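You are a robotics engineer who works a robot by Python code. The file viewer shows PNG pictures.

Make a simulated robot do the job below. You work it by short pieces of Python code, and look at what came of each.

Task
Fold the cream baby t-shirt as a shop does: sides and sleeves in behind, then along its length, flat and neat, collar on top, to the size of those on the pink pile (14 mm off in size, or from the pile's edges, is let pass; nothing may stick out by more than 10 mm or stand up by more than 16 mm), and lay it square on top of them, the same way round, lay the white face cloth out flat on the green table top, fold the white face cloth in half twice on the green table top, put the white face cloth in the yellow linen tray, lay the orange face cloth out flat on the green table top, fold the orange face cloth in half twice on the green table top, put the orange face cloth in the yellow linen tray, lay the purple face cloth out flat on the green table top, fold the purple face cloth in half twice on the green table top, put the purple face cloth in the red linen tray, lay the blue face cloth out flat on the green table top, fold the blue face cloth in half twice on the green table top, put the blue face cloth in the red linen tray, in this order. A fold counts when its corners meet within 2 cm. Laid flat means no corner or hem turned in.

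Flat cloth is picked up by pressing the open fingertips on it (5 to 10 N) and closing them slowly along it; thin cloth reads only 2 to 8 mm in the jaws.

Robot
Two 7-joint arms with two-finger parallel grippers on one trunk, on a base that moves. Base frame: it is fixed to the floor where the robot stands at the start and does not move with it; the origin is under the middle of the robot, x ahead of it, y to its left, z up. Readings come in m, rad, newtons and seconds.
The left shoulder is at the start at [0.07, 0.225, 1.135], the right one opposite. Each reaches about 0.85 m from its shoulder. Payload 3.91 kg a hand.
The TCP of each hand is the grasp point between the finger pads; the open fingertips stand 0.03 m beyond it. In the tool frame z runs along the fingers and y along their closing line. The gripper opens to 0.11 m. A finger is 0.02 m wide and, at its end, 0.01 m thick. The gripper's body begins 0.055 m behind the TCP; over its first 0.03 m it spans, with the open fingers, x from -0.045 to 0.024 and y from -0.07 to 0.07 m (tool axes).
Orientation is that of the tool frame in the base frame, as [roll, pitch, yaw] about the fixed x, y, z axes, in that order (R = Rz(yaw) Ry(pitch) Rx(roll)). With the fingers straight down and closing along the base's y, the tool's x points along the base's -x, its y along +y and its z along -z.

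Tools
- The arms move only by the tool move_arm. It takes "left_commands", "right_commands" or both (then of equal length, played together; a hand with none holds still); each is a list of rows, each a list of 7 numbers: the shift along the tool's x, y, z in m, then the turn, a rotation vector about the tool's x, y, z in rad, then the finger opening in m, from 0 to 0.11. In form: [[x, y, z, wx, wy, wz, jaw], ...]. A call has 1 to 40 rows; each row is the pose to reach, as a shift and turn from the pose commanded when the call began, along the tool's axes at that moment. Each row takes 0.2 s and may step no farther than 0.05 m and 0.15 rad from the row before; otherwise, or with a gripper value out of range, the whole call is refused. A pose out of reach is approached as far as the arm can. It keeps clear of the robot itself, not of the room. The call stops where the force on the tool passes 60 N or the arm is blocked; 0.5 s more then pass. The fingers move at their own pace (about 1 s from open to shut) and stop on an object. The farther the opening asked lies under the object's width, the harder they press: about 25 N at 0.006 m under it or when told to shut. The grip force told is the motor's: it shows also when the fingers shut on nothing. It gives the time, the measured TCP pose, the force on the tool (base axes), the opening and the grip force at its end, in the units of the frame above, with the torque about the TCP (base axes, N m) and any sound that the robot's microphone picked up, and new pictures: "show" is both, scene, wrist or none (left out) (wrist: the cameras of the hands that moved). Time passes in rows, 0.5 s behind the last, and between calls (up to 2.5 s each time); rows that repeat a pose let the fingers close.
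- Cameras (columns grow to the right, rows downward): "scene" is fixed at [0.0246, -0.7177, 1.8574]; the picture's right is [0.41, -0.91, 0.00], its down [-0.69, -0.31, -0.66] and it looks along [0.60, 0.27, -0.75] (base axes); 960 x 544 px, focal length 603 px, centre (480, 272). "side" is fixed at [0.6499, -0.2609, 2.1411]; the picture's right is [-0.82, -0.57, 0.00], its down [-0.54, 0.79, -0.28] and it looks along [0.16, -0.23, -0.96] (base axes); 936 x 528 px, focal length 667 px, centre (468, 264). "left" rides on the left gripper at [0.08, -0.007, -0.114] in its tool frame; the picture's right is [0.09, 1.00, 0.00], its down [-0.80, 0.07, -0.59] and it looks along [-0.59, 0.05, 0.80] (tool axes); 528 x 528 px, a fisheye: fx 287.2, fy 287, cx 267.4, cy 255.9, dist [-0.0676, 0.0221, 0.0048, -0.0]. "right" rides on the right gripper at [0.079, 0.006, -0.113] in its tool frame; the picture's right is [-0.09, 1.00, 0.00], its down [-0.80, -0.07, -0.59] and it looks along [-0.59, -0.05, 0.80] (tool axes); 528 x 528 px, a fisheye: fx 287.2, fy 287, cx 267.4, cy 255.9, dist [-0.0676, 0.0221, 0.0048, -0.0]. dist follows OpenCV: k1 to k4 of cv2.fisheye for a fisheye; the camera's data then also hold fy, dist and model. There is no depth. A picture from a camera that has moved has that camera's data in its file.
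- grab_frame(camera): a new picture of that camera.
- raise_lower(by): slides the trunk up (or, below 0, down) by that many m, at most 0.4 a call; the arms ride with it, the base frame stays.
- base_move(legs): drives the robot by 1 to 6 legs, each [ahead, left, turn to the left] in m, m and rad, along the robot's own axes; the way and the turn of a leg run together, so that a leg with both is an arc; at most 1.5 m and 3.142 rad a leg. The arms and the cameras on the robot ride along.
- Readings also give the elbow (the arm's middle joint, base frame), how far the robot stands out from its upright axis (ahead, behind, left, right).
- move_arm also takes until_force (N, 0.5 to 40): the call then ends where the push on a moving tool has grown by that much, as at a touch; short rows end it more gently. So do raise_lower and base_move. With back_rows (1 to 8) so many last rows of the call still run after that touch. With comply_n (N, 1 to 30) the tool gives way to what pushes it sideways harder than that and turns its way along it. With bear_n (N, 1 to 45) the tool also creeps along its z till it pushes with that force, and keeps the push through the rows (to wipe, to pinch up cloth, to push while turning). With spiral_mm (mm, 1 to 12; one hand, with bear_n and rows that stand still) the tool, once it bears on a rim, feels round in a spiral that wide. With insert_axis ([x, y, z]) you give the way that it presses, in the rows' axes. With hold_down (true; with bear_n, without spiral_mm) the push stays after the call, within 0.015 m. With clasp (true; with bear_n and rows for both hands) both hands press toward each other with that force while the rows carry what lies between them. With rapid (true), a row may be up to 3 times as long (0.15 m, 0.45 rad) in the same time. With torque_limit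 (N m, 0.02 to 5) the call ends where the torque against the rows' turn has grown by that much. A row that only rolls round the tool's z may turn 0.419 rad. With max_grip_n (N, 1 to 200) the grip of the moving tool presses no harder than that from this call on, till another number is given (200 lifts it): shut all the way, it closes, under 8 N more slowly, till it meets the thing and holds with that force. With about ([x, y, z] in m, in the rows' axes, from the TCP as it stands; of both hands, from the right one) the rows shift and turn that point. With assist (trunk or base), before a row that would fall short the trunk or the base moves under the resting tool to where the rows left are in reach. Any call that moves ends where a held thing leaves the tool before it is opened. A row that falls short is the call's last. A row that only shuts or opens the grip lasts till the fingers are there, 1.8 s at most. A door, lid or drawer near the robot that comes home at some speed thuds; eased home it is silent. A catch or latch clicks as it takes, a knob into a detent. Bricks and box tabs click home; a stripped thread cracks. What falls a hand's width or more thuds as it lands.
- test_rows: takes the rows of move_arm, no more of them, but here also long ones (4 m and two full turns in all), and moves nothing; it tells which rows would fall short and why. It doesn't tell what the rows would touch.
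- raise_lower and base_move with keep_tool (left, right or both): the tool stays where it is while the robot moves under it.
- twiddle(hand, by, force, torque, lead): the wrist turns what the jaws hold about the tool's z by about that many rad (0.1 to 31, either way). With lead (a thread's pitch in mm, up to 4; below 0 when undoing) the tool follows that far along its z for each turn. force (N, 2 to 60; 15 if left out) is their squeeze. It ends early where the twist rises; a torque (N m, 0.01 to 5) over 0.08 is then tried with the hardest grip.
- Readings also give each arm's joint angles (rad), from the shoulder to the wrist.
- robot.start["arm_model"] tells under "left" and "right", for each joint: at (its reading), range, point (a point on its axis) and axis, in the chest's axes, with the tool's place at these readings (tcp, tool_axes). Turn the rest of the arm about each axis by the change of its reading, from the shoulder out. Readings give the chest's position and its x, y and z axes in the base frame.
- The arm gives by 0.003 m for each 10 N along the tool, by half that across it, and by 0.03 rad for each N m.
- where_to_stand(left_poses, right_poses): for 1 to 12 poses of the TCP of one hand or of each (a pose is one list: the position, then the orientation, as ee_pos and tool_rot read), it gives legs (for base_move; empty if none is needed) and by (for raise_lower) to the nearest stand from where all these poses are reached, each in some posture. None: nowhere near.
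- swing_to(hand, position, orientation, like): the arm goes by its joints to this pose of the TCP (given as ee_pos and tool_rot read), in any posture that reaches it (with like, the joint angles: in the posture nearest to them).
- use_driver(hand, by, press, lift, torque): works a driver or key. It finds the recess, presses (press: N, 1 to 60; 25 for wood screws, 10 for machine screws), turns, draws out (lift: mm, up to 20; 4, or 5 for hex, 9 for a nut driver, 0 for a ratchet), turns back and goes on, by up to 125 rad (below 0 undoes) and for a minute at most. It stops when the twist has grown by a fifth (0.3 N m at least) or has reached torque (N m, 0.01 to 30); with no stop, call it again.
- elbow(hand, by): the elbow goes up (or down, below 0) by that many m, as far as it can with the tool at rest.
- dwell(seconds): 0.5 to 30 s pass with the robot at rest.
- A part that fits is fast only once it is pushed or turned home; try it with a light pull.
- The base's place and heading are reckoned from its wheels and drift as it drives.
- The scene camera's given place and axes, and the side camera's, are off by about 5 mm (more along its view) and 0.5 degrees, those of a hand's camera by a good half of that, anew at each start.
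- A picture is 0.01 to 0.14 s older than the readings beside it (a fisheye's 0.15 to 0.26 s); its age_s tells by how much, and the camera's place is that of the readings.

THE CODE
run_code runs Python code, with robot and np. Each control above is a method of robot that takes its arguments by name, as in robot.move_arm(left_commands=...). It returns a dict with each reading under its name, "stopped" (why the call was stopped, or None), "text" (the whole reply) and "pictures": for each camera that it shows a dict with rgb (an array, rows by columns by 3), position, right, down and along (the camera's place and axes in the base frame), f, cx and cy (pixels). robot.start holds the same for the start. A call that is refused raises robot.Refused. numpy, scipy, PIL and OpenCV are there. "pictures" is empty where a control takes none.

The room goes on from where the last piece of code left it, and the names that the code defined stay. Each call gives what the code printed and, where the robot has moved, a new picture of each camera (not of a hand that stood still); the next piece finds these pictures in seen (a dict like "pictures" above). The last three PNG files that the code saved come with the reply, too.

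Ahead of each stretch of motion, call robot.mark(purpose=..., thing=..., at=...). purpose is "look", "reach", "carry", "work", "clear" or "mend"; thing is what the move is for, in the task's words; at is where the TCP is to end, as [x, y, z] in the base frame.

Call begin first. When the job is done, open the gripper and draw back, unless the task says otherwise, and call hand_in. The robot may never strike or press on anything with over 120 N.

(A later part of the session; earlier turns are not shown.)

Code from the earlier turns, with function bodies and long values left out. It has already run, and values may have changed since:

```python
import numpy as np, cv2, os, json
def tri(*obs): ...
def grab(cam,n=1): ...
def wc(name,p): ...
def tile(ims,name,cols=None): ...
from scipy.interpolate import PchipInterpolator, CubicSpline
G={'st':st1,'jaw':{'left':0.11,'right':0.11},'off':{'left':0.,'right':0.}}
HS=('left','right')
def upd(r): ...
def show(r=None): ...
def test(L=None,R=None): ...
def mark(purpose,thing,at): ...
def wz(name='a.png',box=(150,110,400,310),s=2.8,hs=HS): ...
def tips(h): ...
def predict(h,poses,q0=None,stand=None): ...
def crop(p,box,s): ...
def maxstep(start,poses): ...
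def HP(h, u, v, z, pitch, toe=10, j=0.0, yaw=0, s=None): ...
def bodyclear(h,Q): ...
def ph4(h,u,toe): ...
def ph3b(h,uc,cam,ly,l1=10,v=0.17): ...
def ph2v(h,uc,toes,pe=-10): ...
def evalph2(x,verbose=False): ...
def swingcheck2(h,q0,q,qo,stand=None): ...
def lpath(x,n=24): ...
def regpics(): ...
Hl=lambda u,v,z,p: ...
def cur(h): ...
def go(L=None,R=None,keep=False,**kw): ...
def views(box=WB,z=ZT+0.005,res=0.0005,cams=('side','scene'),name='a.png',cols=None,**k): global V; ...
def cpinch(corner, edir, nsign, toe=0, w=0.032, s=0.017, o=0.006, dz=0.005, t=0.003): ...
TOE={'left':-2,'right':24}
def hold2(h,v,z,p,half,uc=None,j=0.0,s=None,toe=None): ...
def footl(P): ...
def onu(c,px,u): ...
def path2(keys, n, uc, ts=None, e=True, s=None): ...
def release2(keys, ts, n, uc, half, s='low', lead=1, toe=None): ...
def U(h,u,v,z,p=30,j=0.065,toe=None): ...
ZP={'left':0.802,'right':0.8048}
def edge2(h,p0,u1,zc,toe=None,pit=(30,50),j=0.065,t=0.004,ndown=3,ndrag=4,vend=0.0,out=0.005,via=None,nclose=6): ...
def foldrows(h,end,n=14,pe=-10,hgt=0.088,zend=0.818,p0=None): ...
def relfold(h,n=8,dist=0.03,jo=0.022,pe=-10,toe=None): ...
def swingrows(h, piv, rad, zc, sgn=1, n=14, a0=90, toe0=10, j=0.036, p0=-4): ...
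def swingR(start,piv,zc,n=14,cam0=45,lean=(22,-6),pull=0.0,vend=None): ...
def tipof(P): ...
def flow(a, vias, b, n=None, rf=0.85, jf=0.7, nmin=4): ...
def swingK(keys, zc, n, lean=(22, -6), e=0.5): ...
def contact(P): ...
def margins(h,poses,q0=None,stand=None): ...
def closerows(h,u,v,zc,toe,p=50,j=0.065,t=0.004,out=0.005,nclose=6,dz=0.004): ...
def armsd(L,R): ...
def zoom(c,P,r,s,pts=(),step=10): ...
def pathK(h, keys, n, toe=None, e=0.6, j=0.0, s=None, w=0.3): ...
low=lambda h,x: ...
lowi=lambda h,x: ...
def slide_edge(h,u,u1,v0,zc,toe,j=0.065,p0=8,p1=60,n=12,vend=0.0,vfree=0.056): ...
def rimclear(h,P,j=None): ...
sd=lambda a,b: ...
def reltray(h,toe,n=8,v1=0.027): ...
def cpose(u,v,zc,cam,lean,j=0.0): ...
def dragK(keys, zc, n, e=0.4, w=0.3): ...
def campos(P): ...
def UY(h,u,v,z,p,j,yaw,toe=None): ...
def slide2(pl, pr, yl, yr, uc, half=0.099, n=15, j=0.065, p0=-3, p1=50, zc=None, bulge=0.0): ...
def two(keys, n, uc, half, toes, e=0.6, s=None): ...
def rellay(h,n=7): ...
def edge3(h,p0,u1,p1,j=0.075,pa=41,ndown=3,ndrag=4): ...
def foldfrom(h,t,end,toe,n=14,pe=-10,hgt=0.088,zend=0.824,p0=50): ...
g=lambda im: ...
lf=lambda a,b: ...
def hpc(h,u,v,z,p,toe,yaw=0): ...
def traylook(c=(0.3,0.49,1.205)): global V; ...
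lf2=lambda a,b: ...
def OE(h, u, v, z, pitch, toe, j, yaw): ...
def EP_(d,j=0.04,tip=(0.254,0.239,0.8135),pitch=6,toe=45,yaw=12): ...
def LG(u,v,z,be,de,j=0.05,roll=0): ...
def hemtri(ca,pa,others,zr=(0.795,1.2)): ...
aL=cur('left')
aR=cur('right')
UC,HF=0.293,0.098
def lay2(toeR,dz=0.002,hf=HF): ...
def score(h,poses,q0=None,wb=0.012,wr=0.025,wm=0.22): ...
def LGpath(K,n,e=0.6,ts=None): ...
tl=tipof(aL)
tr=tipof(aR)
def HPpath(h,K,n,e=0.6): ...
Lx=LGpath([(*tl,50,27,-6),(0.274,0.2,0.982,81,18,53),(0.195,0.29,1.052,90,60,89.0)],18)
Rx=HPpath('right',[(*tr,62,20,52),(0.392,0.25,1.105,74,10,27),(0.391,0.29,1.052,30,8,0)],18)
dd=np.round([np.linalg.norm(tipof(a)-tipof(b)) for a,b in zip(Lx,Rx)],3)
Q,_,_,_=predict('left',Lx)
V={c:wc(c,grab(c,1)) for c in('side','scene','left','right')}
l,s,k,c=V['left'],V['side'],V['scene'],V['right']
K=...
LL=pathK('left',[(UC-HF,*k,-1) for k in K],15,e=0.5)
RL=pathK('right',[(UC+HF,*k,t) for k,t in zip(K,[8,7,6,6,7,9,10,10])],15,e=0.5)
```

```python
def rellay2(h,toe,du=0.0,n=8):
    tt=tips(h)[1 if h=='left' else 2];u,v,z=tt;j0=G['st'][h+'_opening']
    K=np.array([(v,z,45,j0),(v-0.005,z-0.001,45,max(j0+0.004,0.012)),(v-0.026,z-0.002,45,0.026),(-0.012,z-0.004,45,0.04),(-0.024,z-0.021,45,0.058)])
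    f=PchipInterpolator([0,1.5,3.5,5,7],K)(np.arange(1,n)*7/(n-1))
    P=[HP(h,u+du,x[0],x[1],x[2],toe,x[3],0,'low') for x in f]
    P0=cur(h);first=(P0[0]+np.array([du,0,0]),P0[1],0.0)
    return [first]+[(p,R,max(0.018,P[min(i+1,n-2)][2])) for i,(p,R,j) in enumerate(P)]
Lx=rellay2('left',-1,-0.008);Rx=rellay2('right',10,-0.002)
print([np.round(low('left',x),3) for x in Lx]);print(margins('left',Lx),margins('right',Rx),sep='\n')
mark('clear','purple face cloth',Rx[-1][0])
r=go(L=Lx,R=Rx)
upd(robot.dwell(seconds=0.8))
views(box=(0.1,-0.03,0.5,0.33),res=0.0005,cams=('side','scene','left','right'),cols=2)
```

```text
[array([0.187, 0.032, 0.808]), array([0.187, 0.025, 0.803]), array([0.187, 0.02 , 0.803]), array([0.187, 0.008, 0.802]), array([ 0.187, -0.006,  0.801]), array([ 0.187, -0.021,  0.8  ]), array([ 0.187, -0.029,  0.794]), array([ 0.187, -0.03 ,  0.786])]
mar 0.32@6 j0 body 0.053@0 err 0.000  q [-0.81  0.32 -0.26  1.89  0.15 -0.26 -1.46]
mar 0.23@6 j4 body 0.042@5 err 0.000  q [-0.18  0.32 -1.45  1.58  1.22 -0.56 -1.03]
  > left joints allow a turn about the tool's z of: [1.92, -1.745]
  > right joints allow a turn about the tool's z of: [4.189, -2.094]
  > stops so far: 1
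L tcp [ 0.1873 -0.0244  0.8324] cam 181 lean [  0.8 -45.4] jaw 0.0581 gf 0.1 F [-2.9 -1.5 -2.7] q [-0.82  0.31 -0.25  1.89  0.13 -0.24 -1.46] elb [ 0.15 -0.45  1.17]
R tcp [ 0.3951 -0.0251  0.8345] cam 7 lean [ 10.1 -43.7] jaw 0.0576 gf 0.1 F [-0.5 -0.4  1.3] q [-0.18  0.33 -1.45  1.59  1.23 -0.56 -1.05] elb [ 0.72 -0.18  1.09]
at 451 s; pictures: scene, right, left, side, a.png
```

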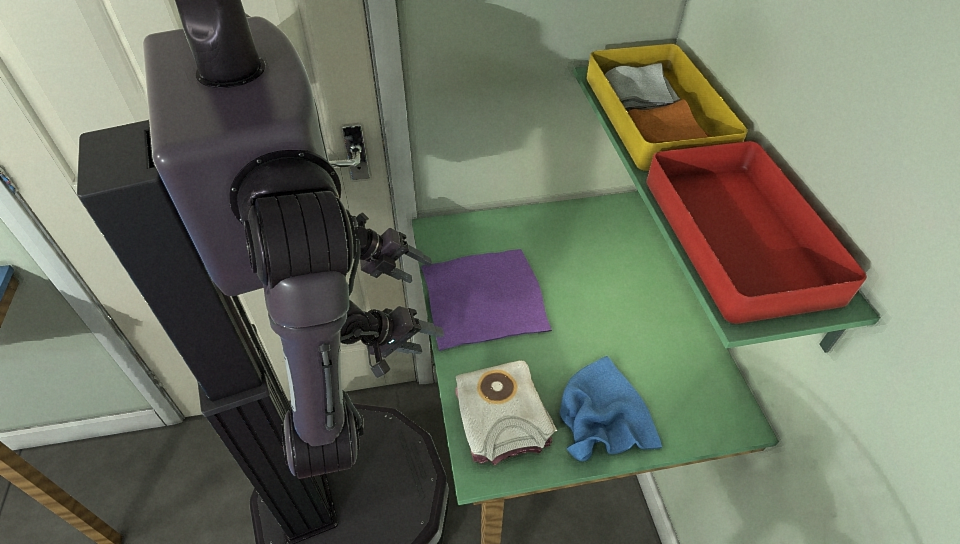

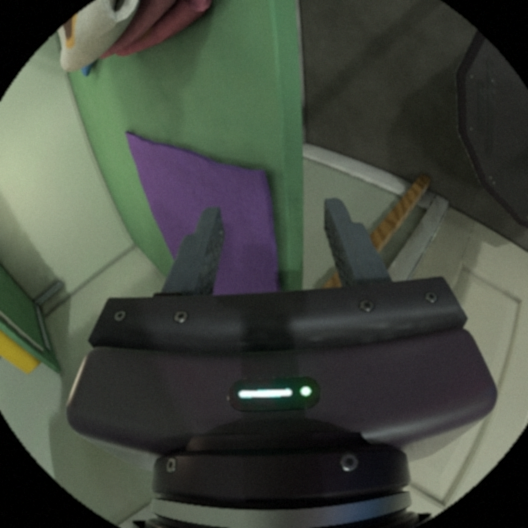

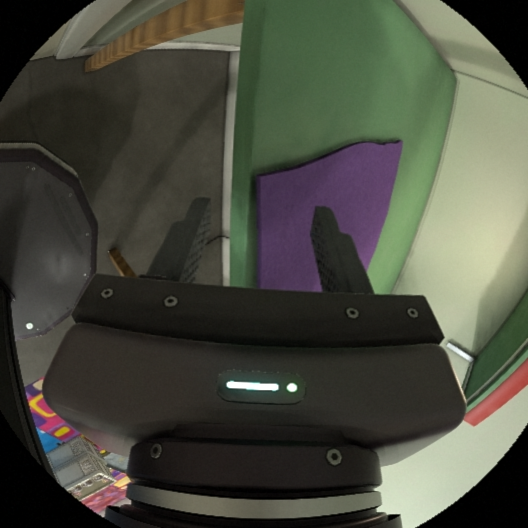

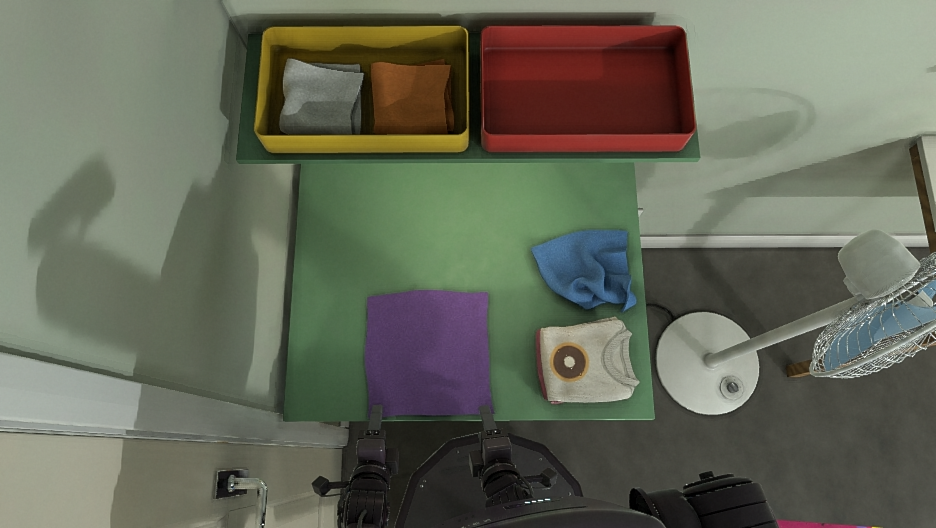

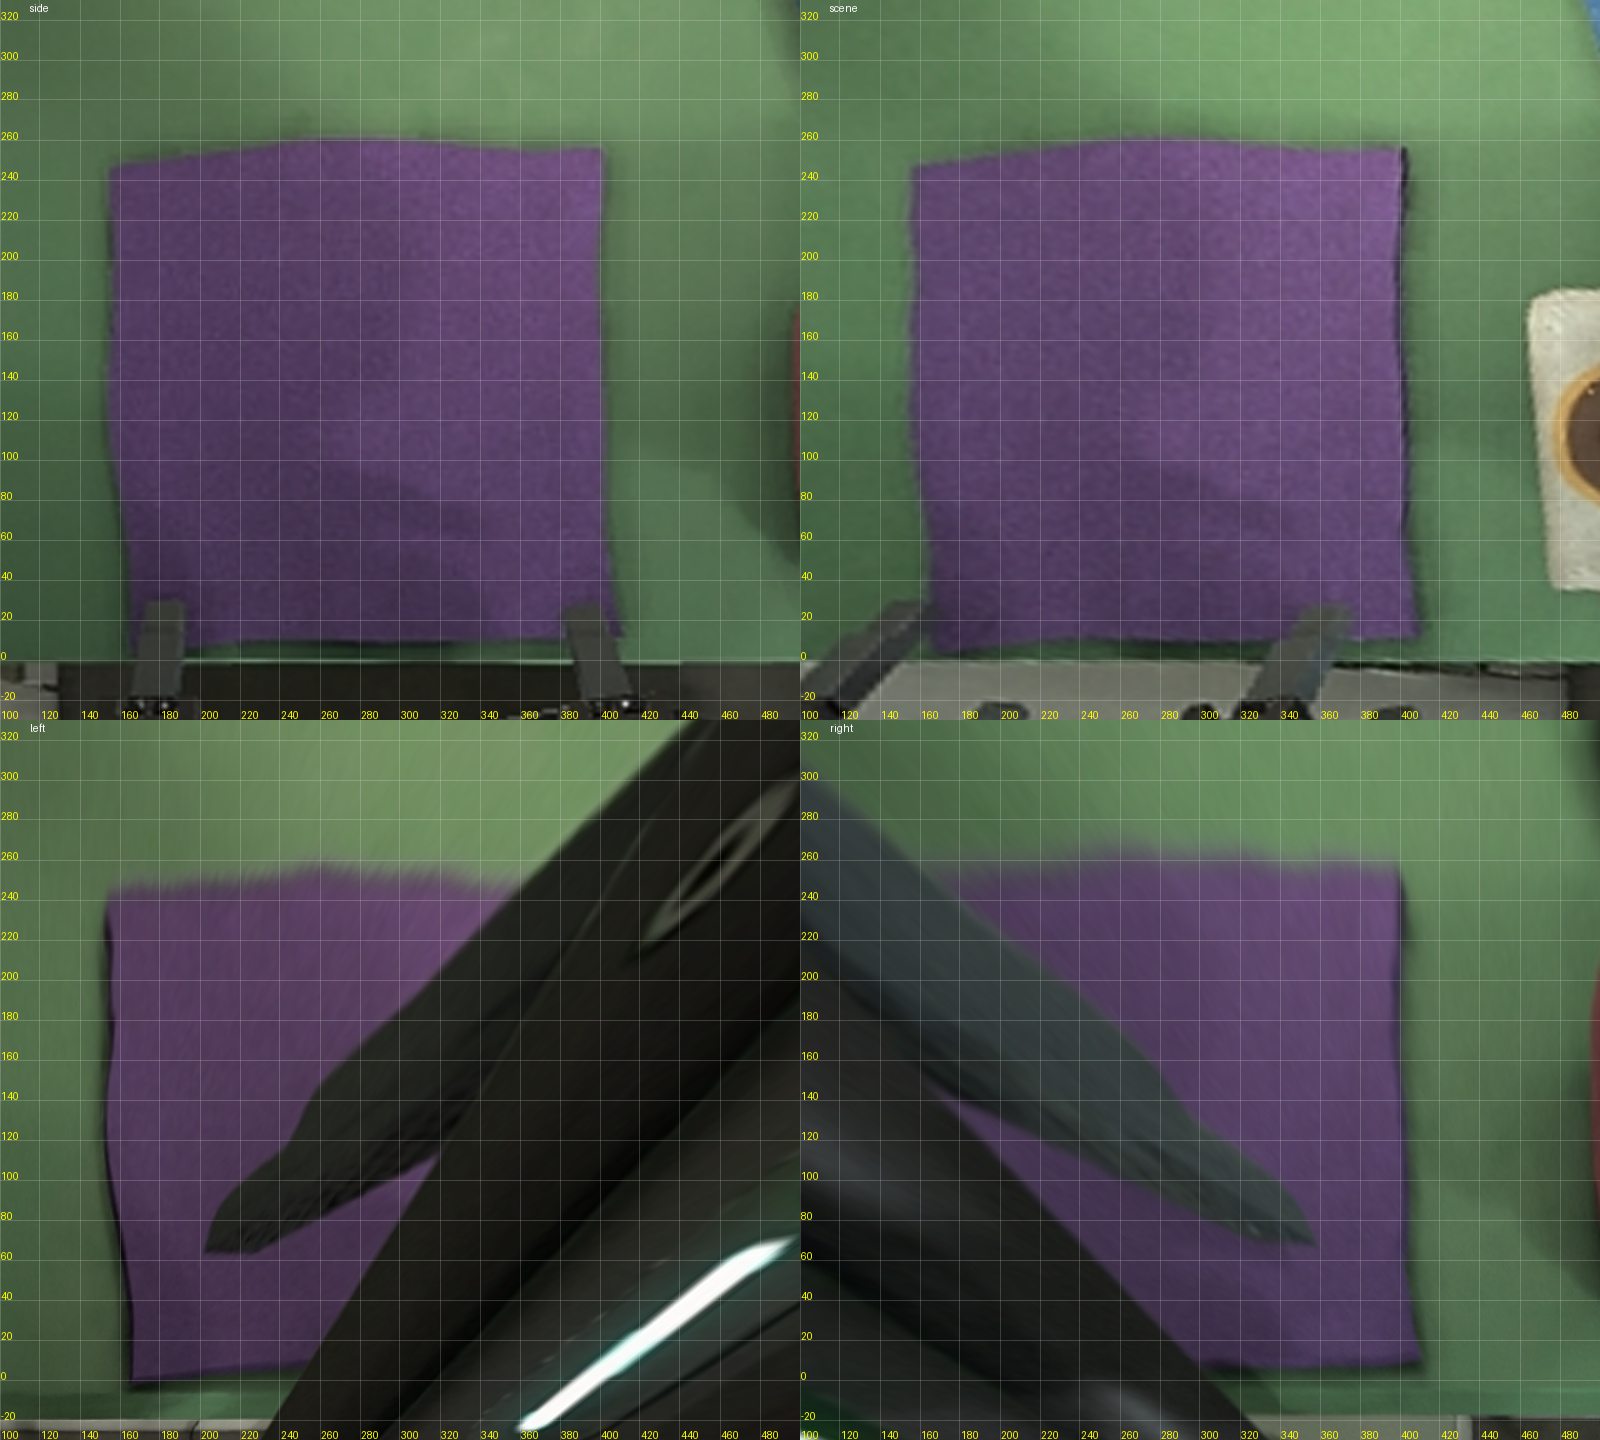

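```python
def settoe(t):TOE['right']=t;ZP['right']=0.8007+0.01*np.sin(np.radians(t))
uL,uR=0.1855,0.3895
for t in(12,18,24):
    settoe(t)
    Lx=edge3('left',(0.186,0.028),uL,67,ndown=4,ndrag=5);Rx=edge3('right',(0.389,0.035),uR,50,ndown=4,ndrag=5)
    Lc=closerows('left',uL,0,ZP['left'],-1,p=67,j=0.06);Rc=closerows('right',uR,0,ZP['right'],t,p=50,j=0.06)
    Lf=foldfrom('left',tipof(Lc[-1]),(0.178,0.195),-1,16,p0=67);Rf=foldfrom('right',tipof(Rc[-1]),(0.382,0.195),t,16,p0=50)
    print(t,margins('right',Rx+Rc),'|',margins('right',Rx+Rc+Rf),maxstep(cur('right'),Rx+Rc+Rf))
print(margins('left',Lx+Lc+Lf),maxstep(cur('left'),Lx+Lc+Lf))
print([np.round(low('left',x),3) for x in Lx]);print([np.round(low('right',x),3) for x in Rx])
```

```text
12 mar 0.23@14 j4 body 0.045@8 err 0.000  q [-0.18  0.32 -1.49  1.49  1.24 -0.44 -0.97] | mar 0.15@34 j1 body -0.028@34 err 0.000  q [ 0.16 -0.26 -0.02  1.28 -0.1  -1.55 -1.17] 0.5710426099664759
18 mar 0.32@0 j4 body 0.050@8 err 0.000  q [-0.15  0.41 -1.52  1.55  1.14 -0.39 -0.89] | mar 0.19@33 j1 body -0.015@33 err 0.000 pile 0.045 q [ 0.23 -0.21  0.18  1.17 -0.95 -1.46 -0.49] 0.571042609966476
24 mar 0.35@0 j4 body 0.053@0 err 0.000  q [-0.13  0.49 -1.53  1.59  1.04 -0.33 -0.8 ] | mar 0.20@34 j4 body 0.015@24 err 0.000 pile 0.031 q [ 0.48  0.28 -0.59  1.07 -1.26 -0.59  0.32] 0.7592420947939188
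mar 0.31@21 j0 body 0.028@34 err 0.000 handle 0.047 q [ 0.36 -0.04 -0.17  1.08 -0.17 -1.62 -1.44] 0.9594324230963103
[array([ 0.187, -0.031,  0.777]), array([ 0.186, -0.033,  0.764]), array([ 0.186, -0.034,  0.753]), array([ 0.186, -0.035,  0.747]), array([ 0.186, -0.035,  0.744]), array([ 0.186, -0.034,  0.739]), array([ 0.186, -0.031,  0.737]), array([ 0.186, -0.028,  0.738]), array([ 0.185, -0.027,  0.739])]
[array([ 0.39 , -0.029,  0.784]), array([ 0.389, -0.027,  0.774]), array([ 0.389, -0.027,  0.761]), array([ 0.389, -0.028,  0.75 ]), array([ 0.389, -0.031,  0.749]), array([ 0.389, -0.036,  0.748]), array([ 0.389, -0.04 ,  0.748]), array([ 0.389, -0.043,  0.751]), array([ 0.39 , -0.044,  0.752])]
at 451 s; pictures: none, as the robot has not moved
```

```python
settoe(24);print(ZP)
Lx=edge3('left',(0.186,0.028),uL,67,ndown=4,ndrag=5);Rx=edge3('right',(0.389,0.035),uR,50,ndown=4,ndrag=5)
mark('reach','purple face cloth',Rx[-1][0])
r=go(L=Lx,R=Rx,keep=True)
wz()
```

```text
{'left': 0.802, 'right': np.float64(0.804767366430758)}
  > left joints allow a turn about the tool's z of: [2.269, -2.269]
  > right joints allow a turn about the tool's z of: [4.538, -2.618]
  > stops so far: 1
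L tcp [ 0.1862 -0.0393  0.7873] cam 181 lean [  0.8 -67. ] jaw 0.0600 gf 1.0 F [-2.2 -0.4 -0.1] q [-0.72  0.25 -0.29  1.46  0.19  0.45 -1.43] elb [ 0.16 -0.43  1.15]
R tcp [ 0.4015 -0.041   0.7993] cam 19 lean [ 23.7 -44.9] jaw 0.0604 gf 0.2 F [-1.9 -0.1  2.5] q [-0.16  0.42 -1.52  1.45  1.05 -0.26 -0.76] elb [ 0.75 -0.17  1.1 ]
at 453 s; pictures: scene, right, left, side, a.png
```

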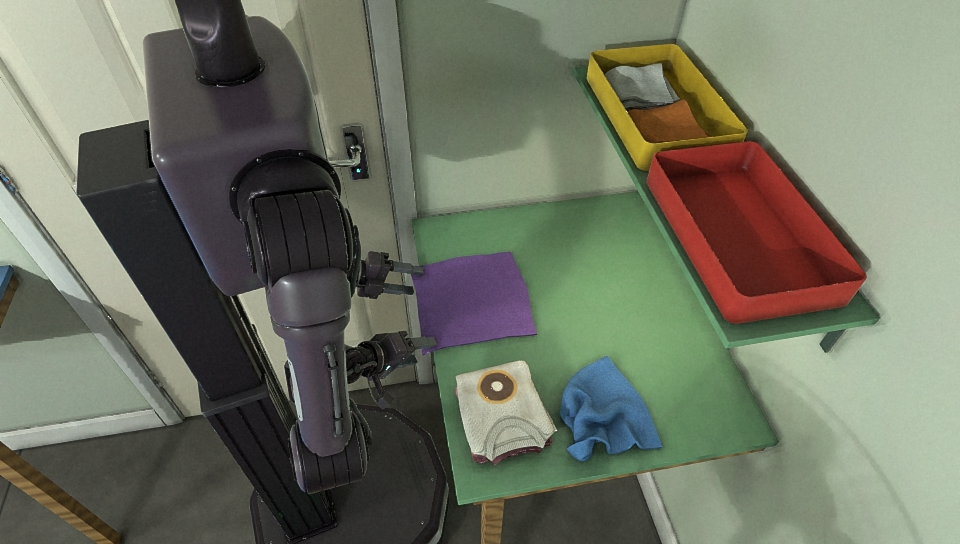

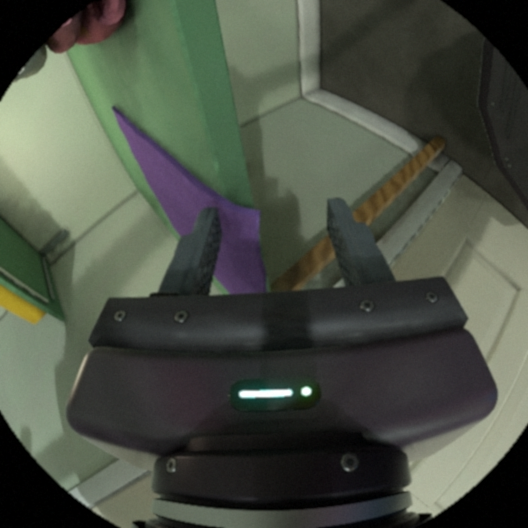

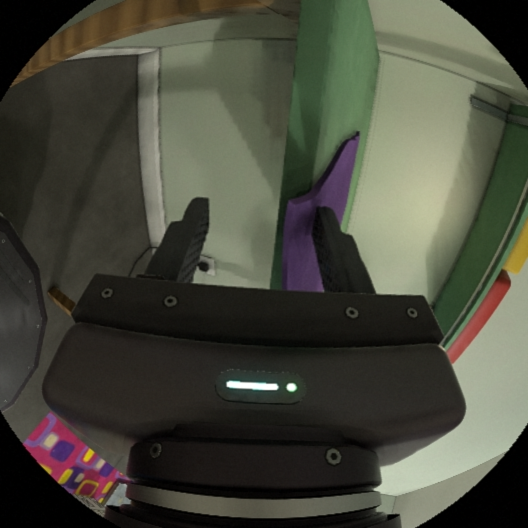

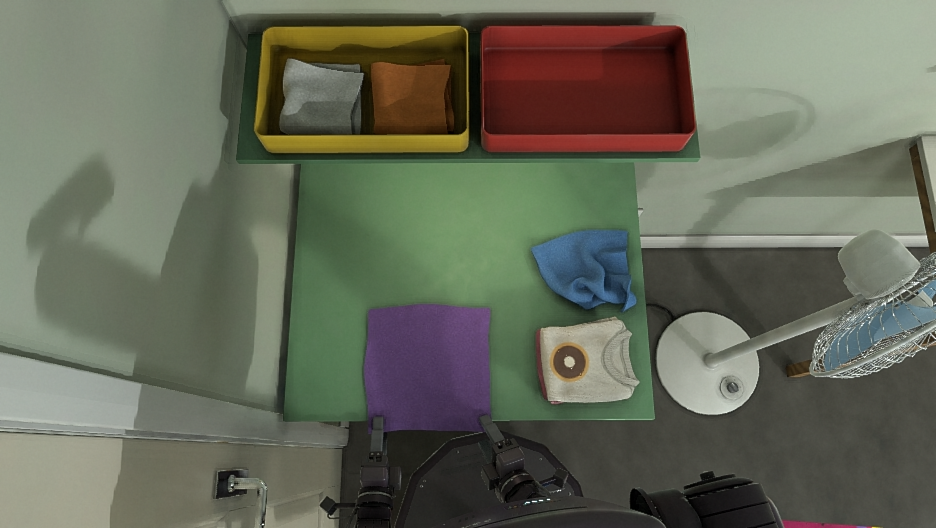

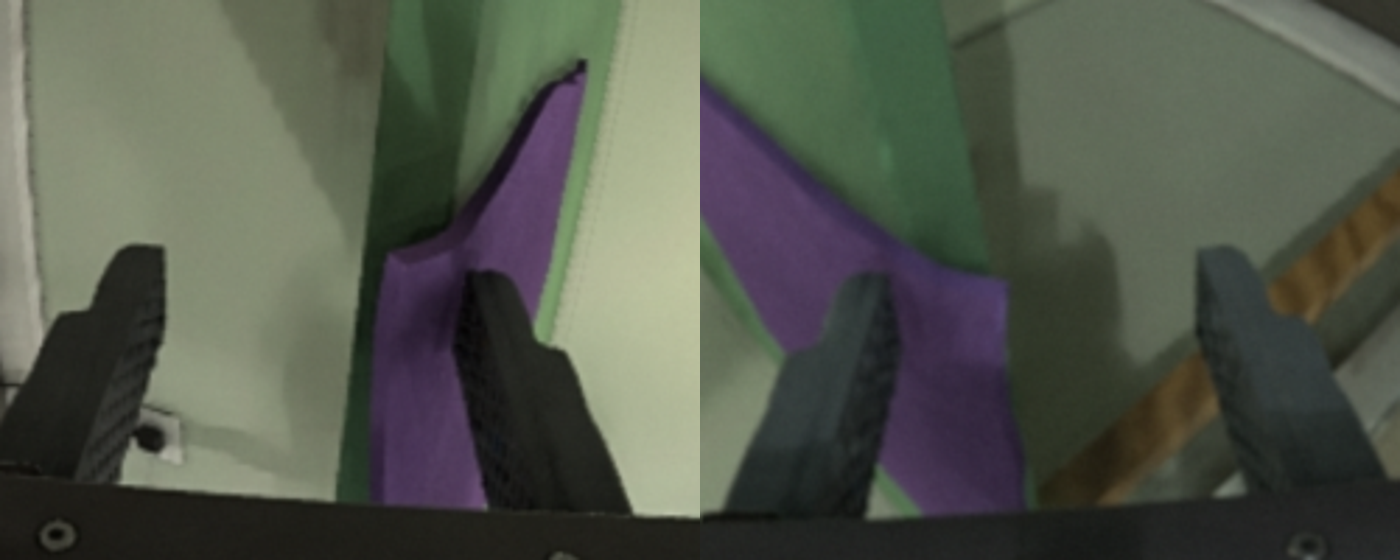

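```python
Lc=closerows('left',uL,0,ZP['left'],-1,p=67,j=0.06);Rc=closerows('right',uR,0,ZP['right'],24,p=50,j=0.06)
r=go(L=Lc,R=Rc)
wz('b.png')
views(box=(0.1,-0.05,0.5,0.29),res=0.0005)
```

```text
> left joints allow a turn about the tool's z of: [2.094, -2.443]
  > right joints allow a turn about the tool's z of: [4.538, -2.443]
  > stops so far: 1
L tcp [ 0.1862 -0.0333  0.8167] cam 181 lean [  1.  -66.8] jaw 0.0030 gf 24.8 F [-1.9 -0.3 -3.4] q [-0.78  0.28 -0.29  1.6   0.2   0.37 -1.44] elb [ 0.16 -0.44  1.16]
R tcp [ 0.4012 -0.0273  0.8244] cam 19 lean [ 23.7 -44.7] jaw 0.0036 gf 7.9 F [ 0.7 -1.1  1. ] q [-0.15  0.47 -1.51  1.57  1.05 -0.31 -0.82] elb [ 0.76 -0.16  1.11]
at 461 s; pictures: scene, right, left, side, b.png, a.png
```

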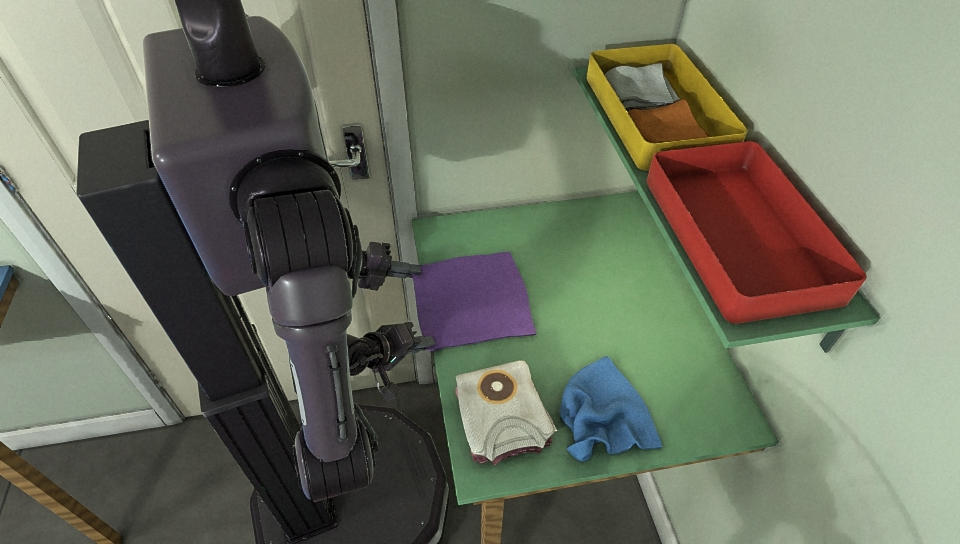

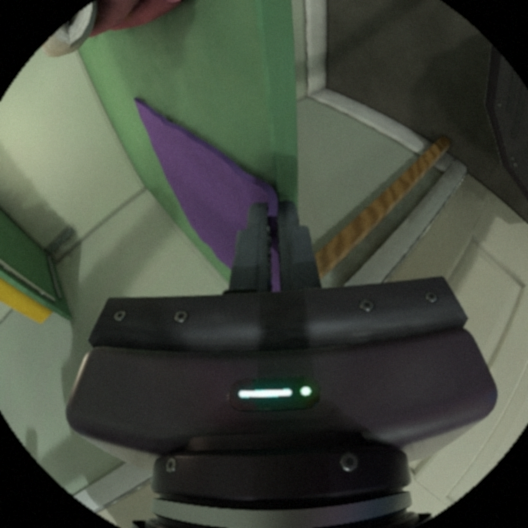

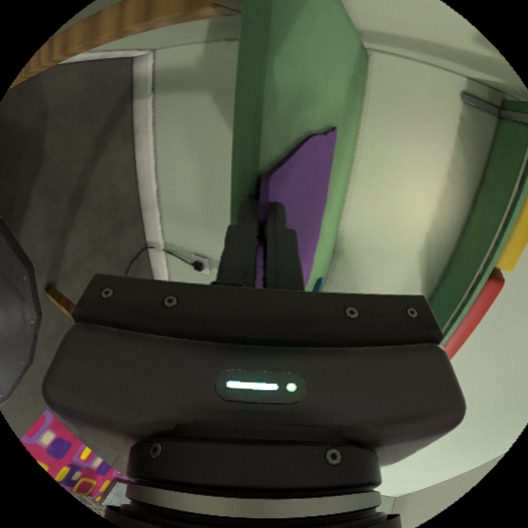

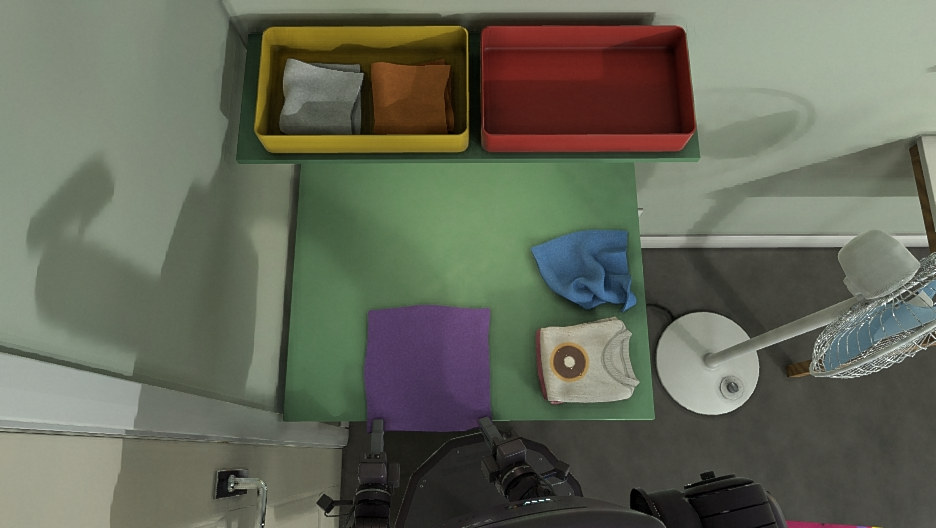

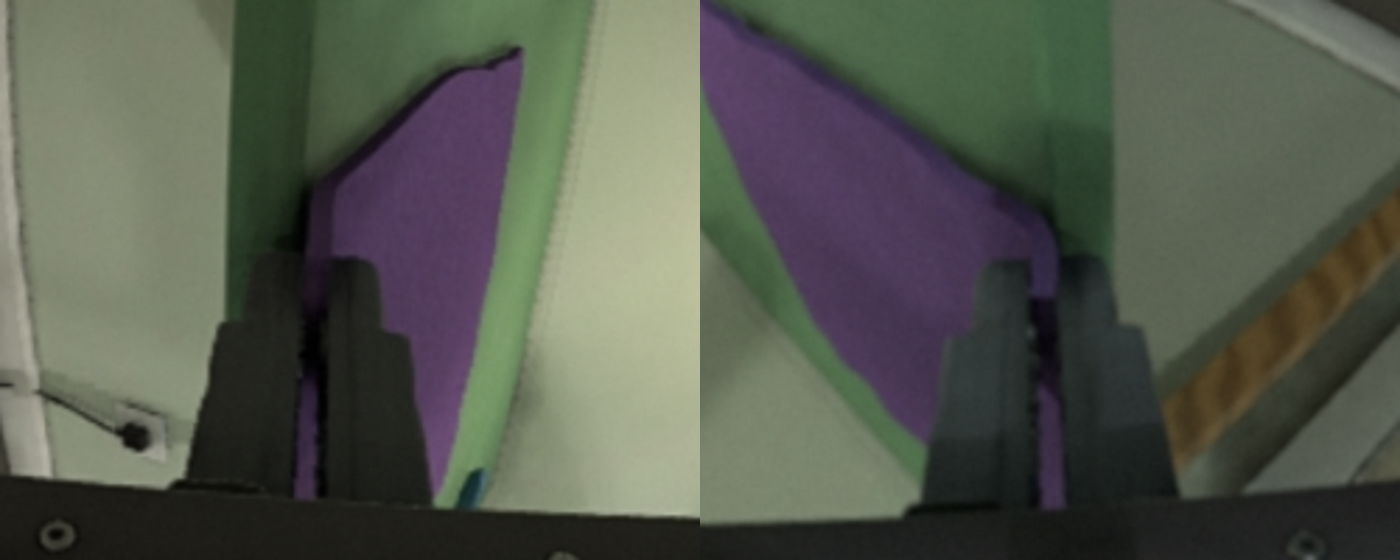

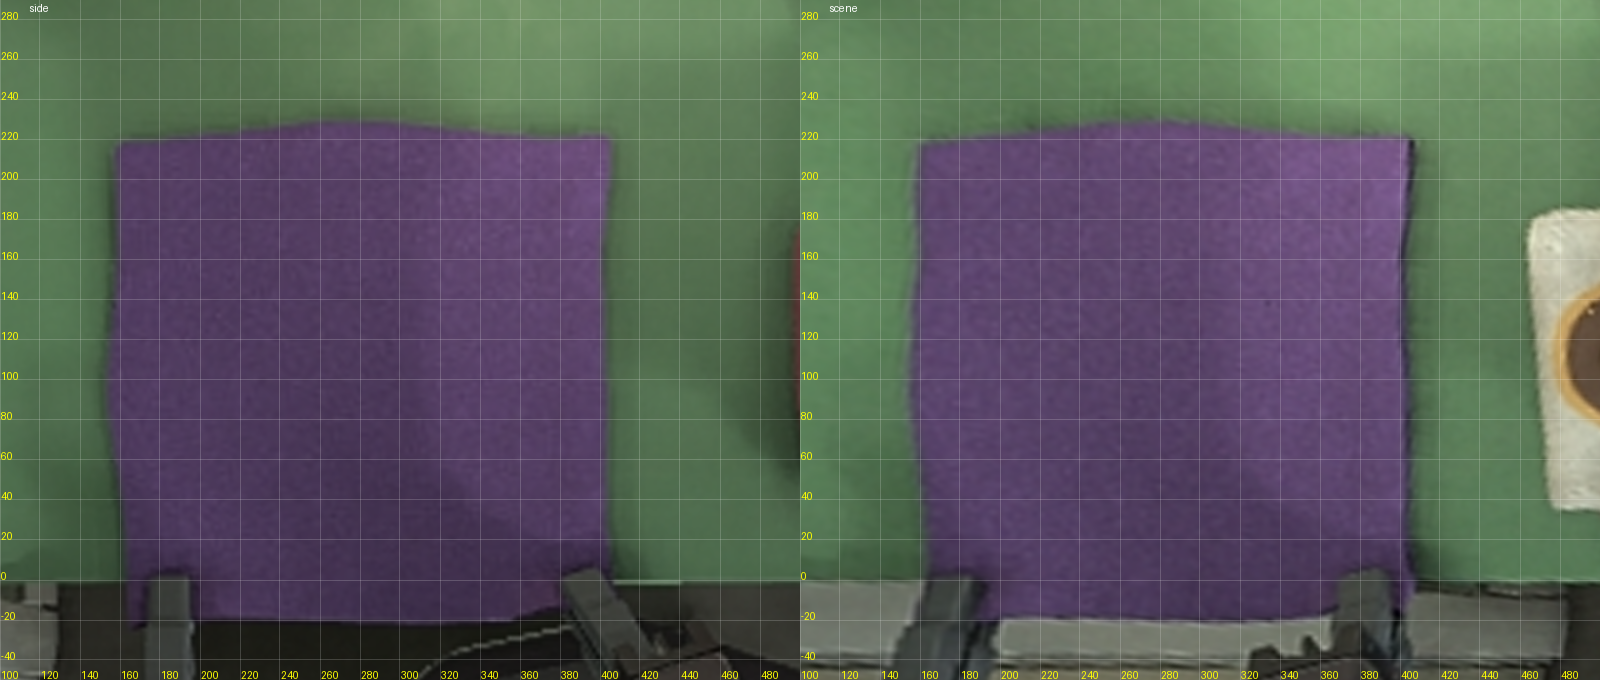

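```python
r=robot.dwell(seconds=0.5);upd(r);show()
V={c:wc(c,grab(c,4)) for c in('side','scene','left','right')}
out=[]
for h in HS:
    p,R,_=cur(h);t=p+R[:,2]*0.03
    pts=[t+R@np.array([x,0,z]) for x in(0.01,0.02) for z in(0,-0.01,-0.02,-0.03)]
    out.append(g(zoom(V[h],t,50,8,pts=pts,step=10)))
tile(out,'a.png')
tile([g(zoom(V['side'],(0.39,-0.005,0.81),25,16,step=10)),g(zoom(V['side'],(0.185,-0.005,0.81),25,16,step=10))],'b.png')
```

```text
L tcp [ 0.1862 -0.0333  0.8167] cam 181 lean [  1.  -66.8] jaw 0.0030 gf 25.2 F [-1.8 -0.2 -3.5] q [-0.78  0.28 -0.29  1.6   0.2   0.37 -1.44] elb [ 0.16 -0.44  1.16]
R tcp [ 0.4012 -0.0273  0.8244] cam 19 lean [ 23.7 -44.7] jaw 0.0036 gf 8.2 F [ 0.7 -1.2  0.9] q [-0.15  0.47 -1.51  1.57  1.05 -0.31 -0.82] elb [ 0.76 -0.16  1.11]
at 461 s; pictures: scene, side, a.png, b.png
```

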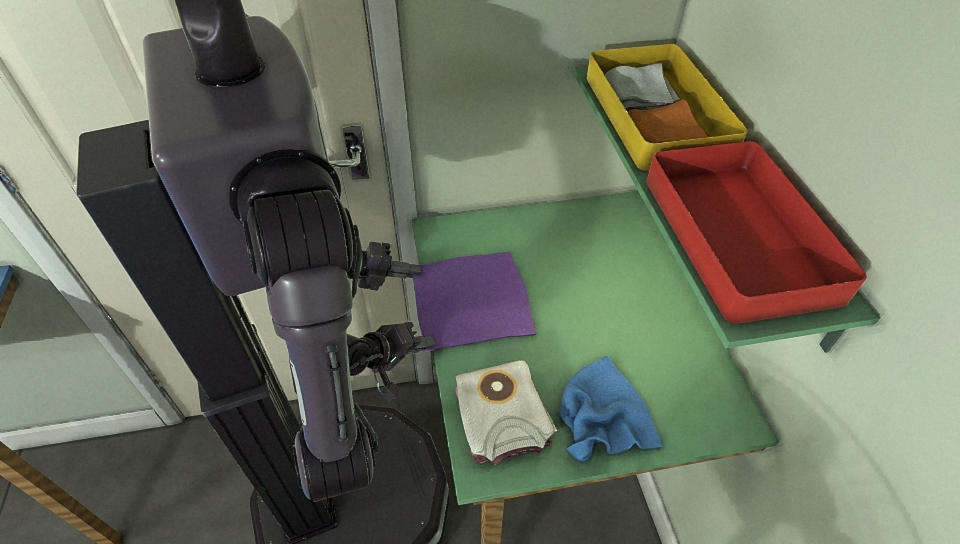

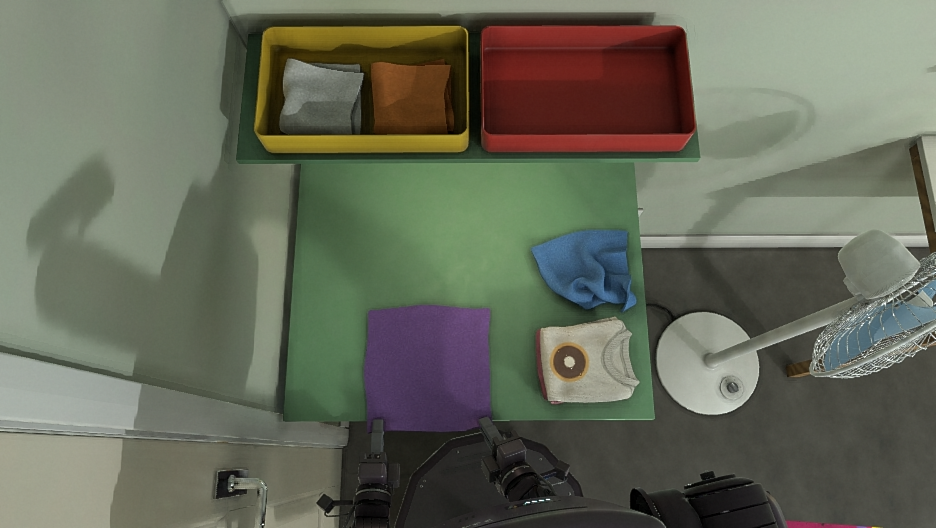

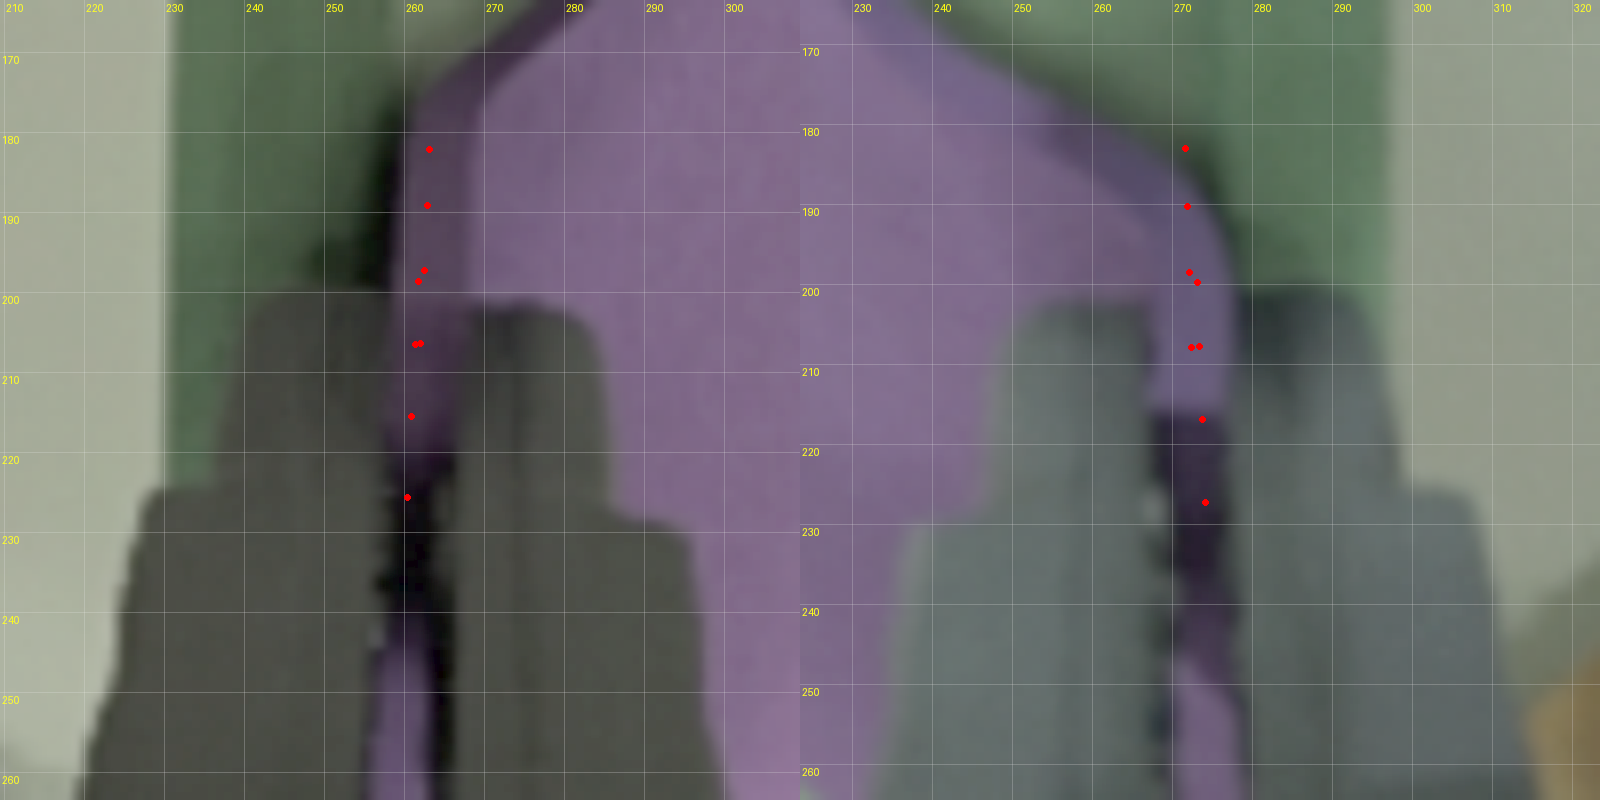

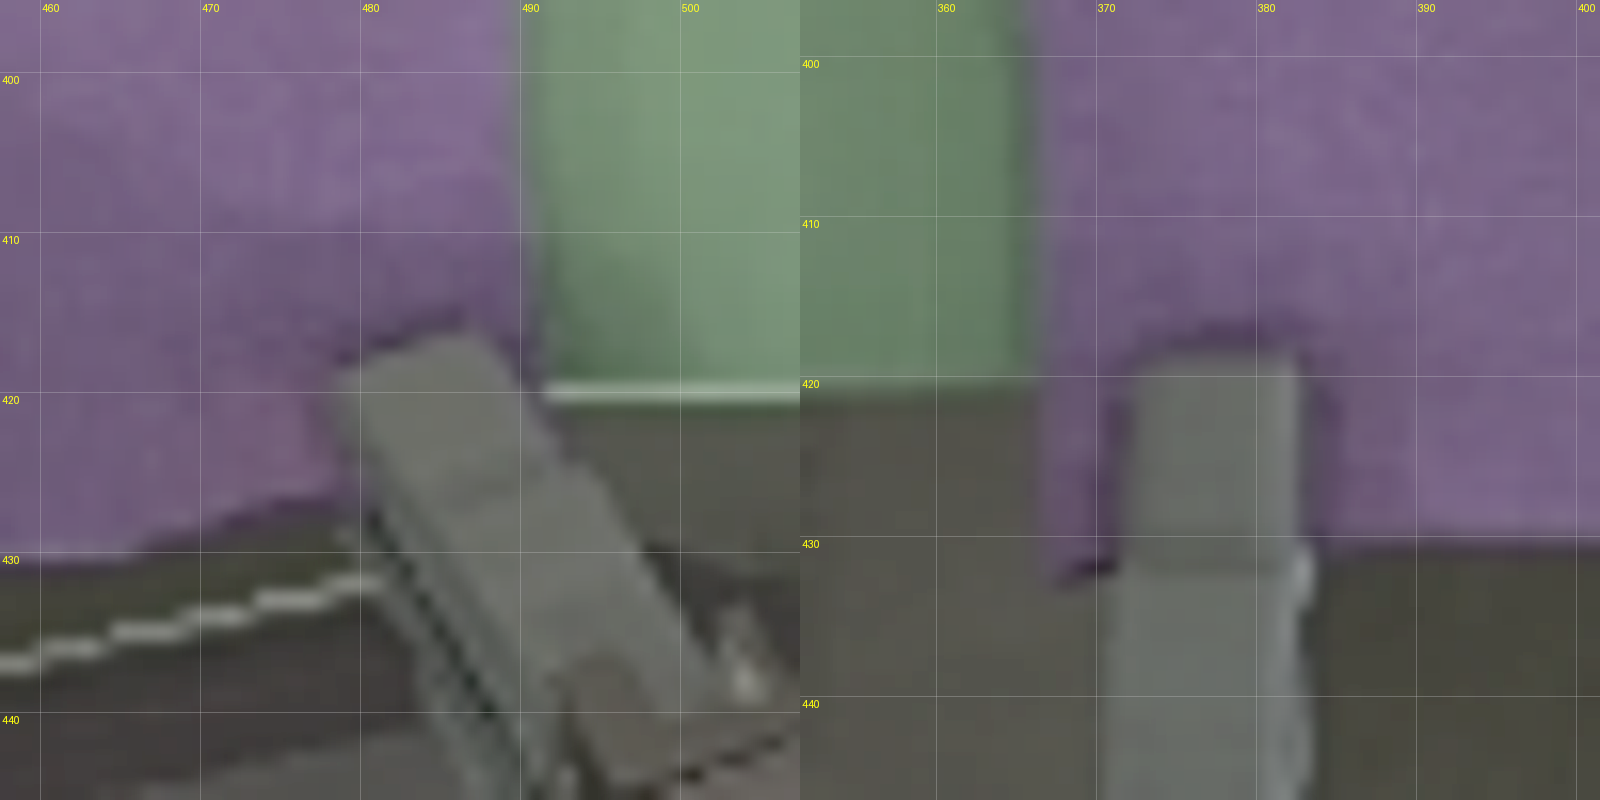

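```python
tL=tipof(cur('left'));tR=tipof(cur('right'))
Lf=foldfrom('left',tL,(0.1805,0.190),-1,16,p0=67);Rf=foldfrom('right',tR,(0.386,0.194),24,16,p0=50)
print(margins('left',Lf),margins('right',Rf),maxstep(cur('left'),Lf),maxstep(cur('right'),Rf),armsd(Lf,Rf).min(),sep='\n')
mark('work','purple face cloth',Rf[-1][0])
r=go(L=Lf,R=Rf)
views(box=(0.1,0.03,0.46,0.29),res=0.0004,cams=('side','scene','left','right'),cols=2)
```

```text
mar 0.31@2 j0 body 0.028@15 err 0.000 handle 0.047 q [ 0.34 -0.04 -0.17  1.1  -0.18 -1.62 -1.43]
mar 0.20@15 j4 body 0.015@5 err 0.000 pile 0.031 q [ 0.47  0.28 -0.58  1.08 -1.27 -0.6   0.31]
0.7328380161236443
0.5710426099664763
0.157
  > left joints allow a turn about the tool's z of: [2.967, -2.793]
  > right joints allow a turn about the tool's z of: [3.316, -4.363]
  > stops so far: 1
L tcp [0.1803 0.1948 0.8528] cam 180 lean [ 0.8 10. ] jaw 0.0030 gf 24.8 F [-2.4 -0.9 -2.6] q [ 0.31 -0.04 -0.16  1.14 -0.21 -1.63 -1.41] elb [ 0.19 -0.13  1.1 ]
R tcp [0.3988 0.1992 0.8512] cam 356 lean [24.1  9.3] jaw 0.0034 gf 7.4 F [-1.3 -2.   0.1] q [ 0.45  0.3  -0.58  1.13 -1.27 -0.6   0.34] elb [0.68 0.01 1.13]
at 466 s; pictures: scene, right, left, side, a.png
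```

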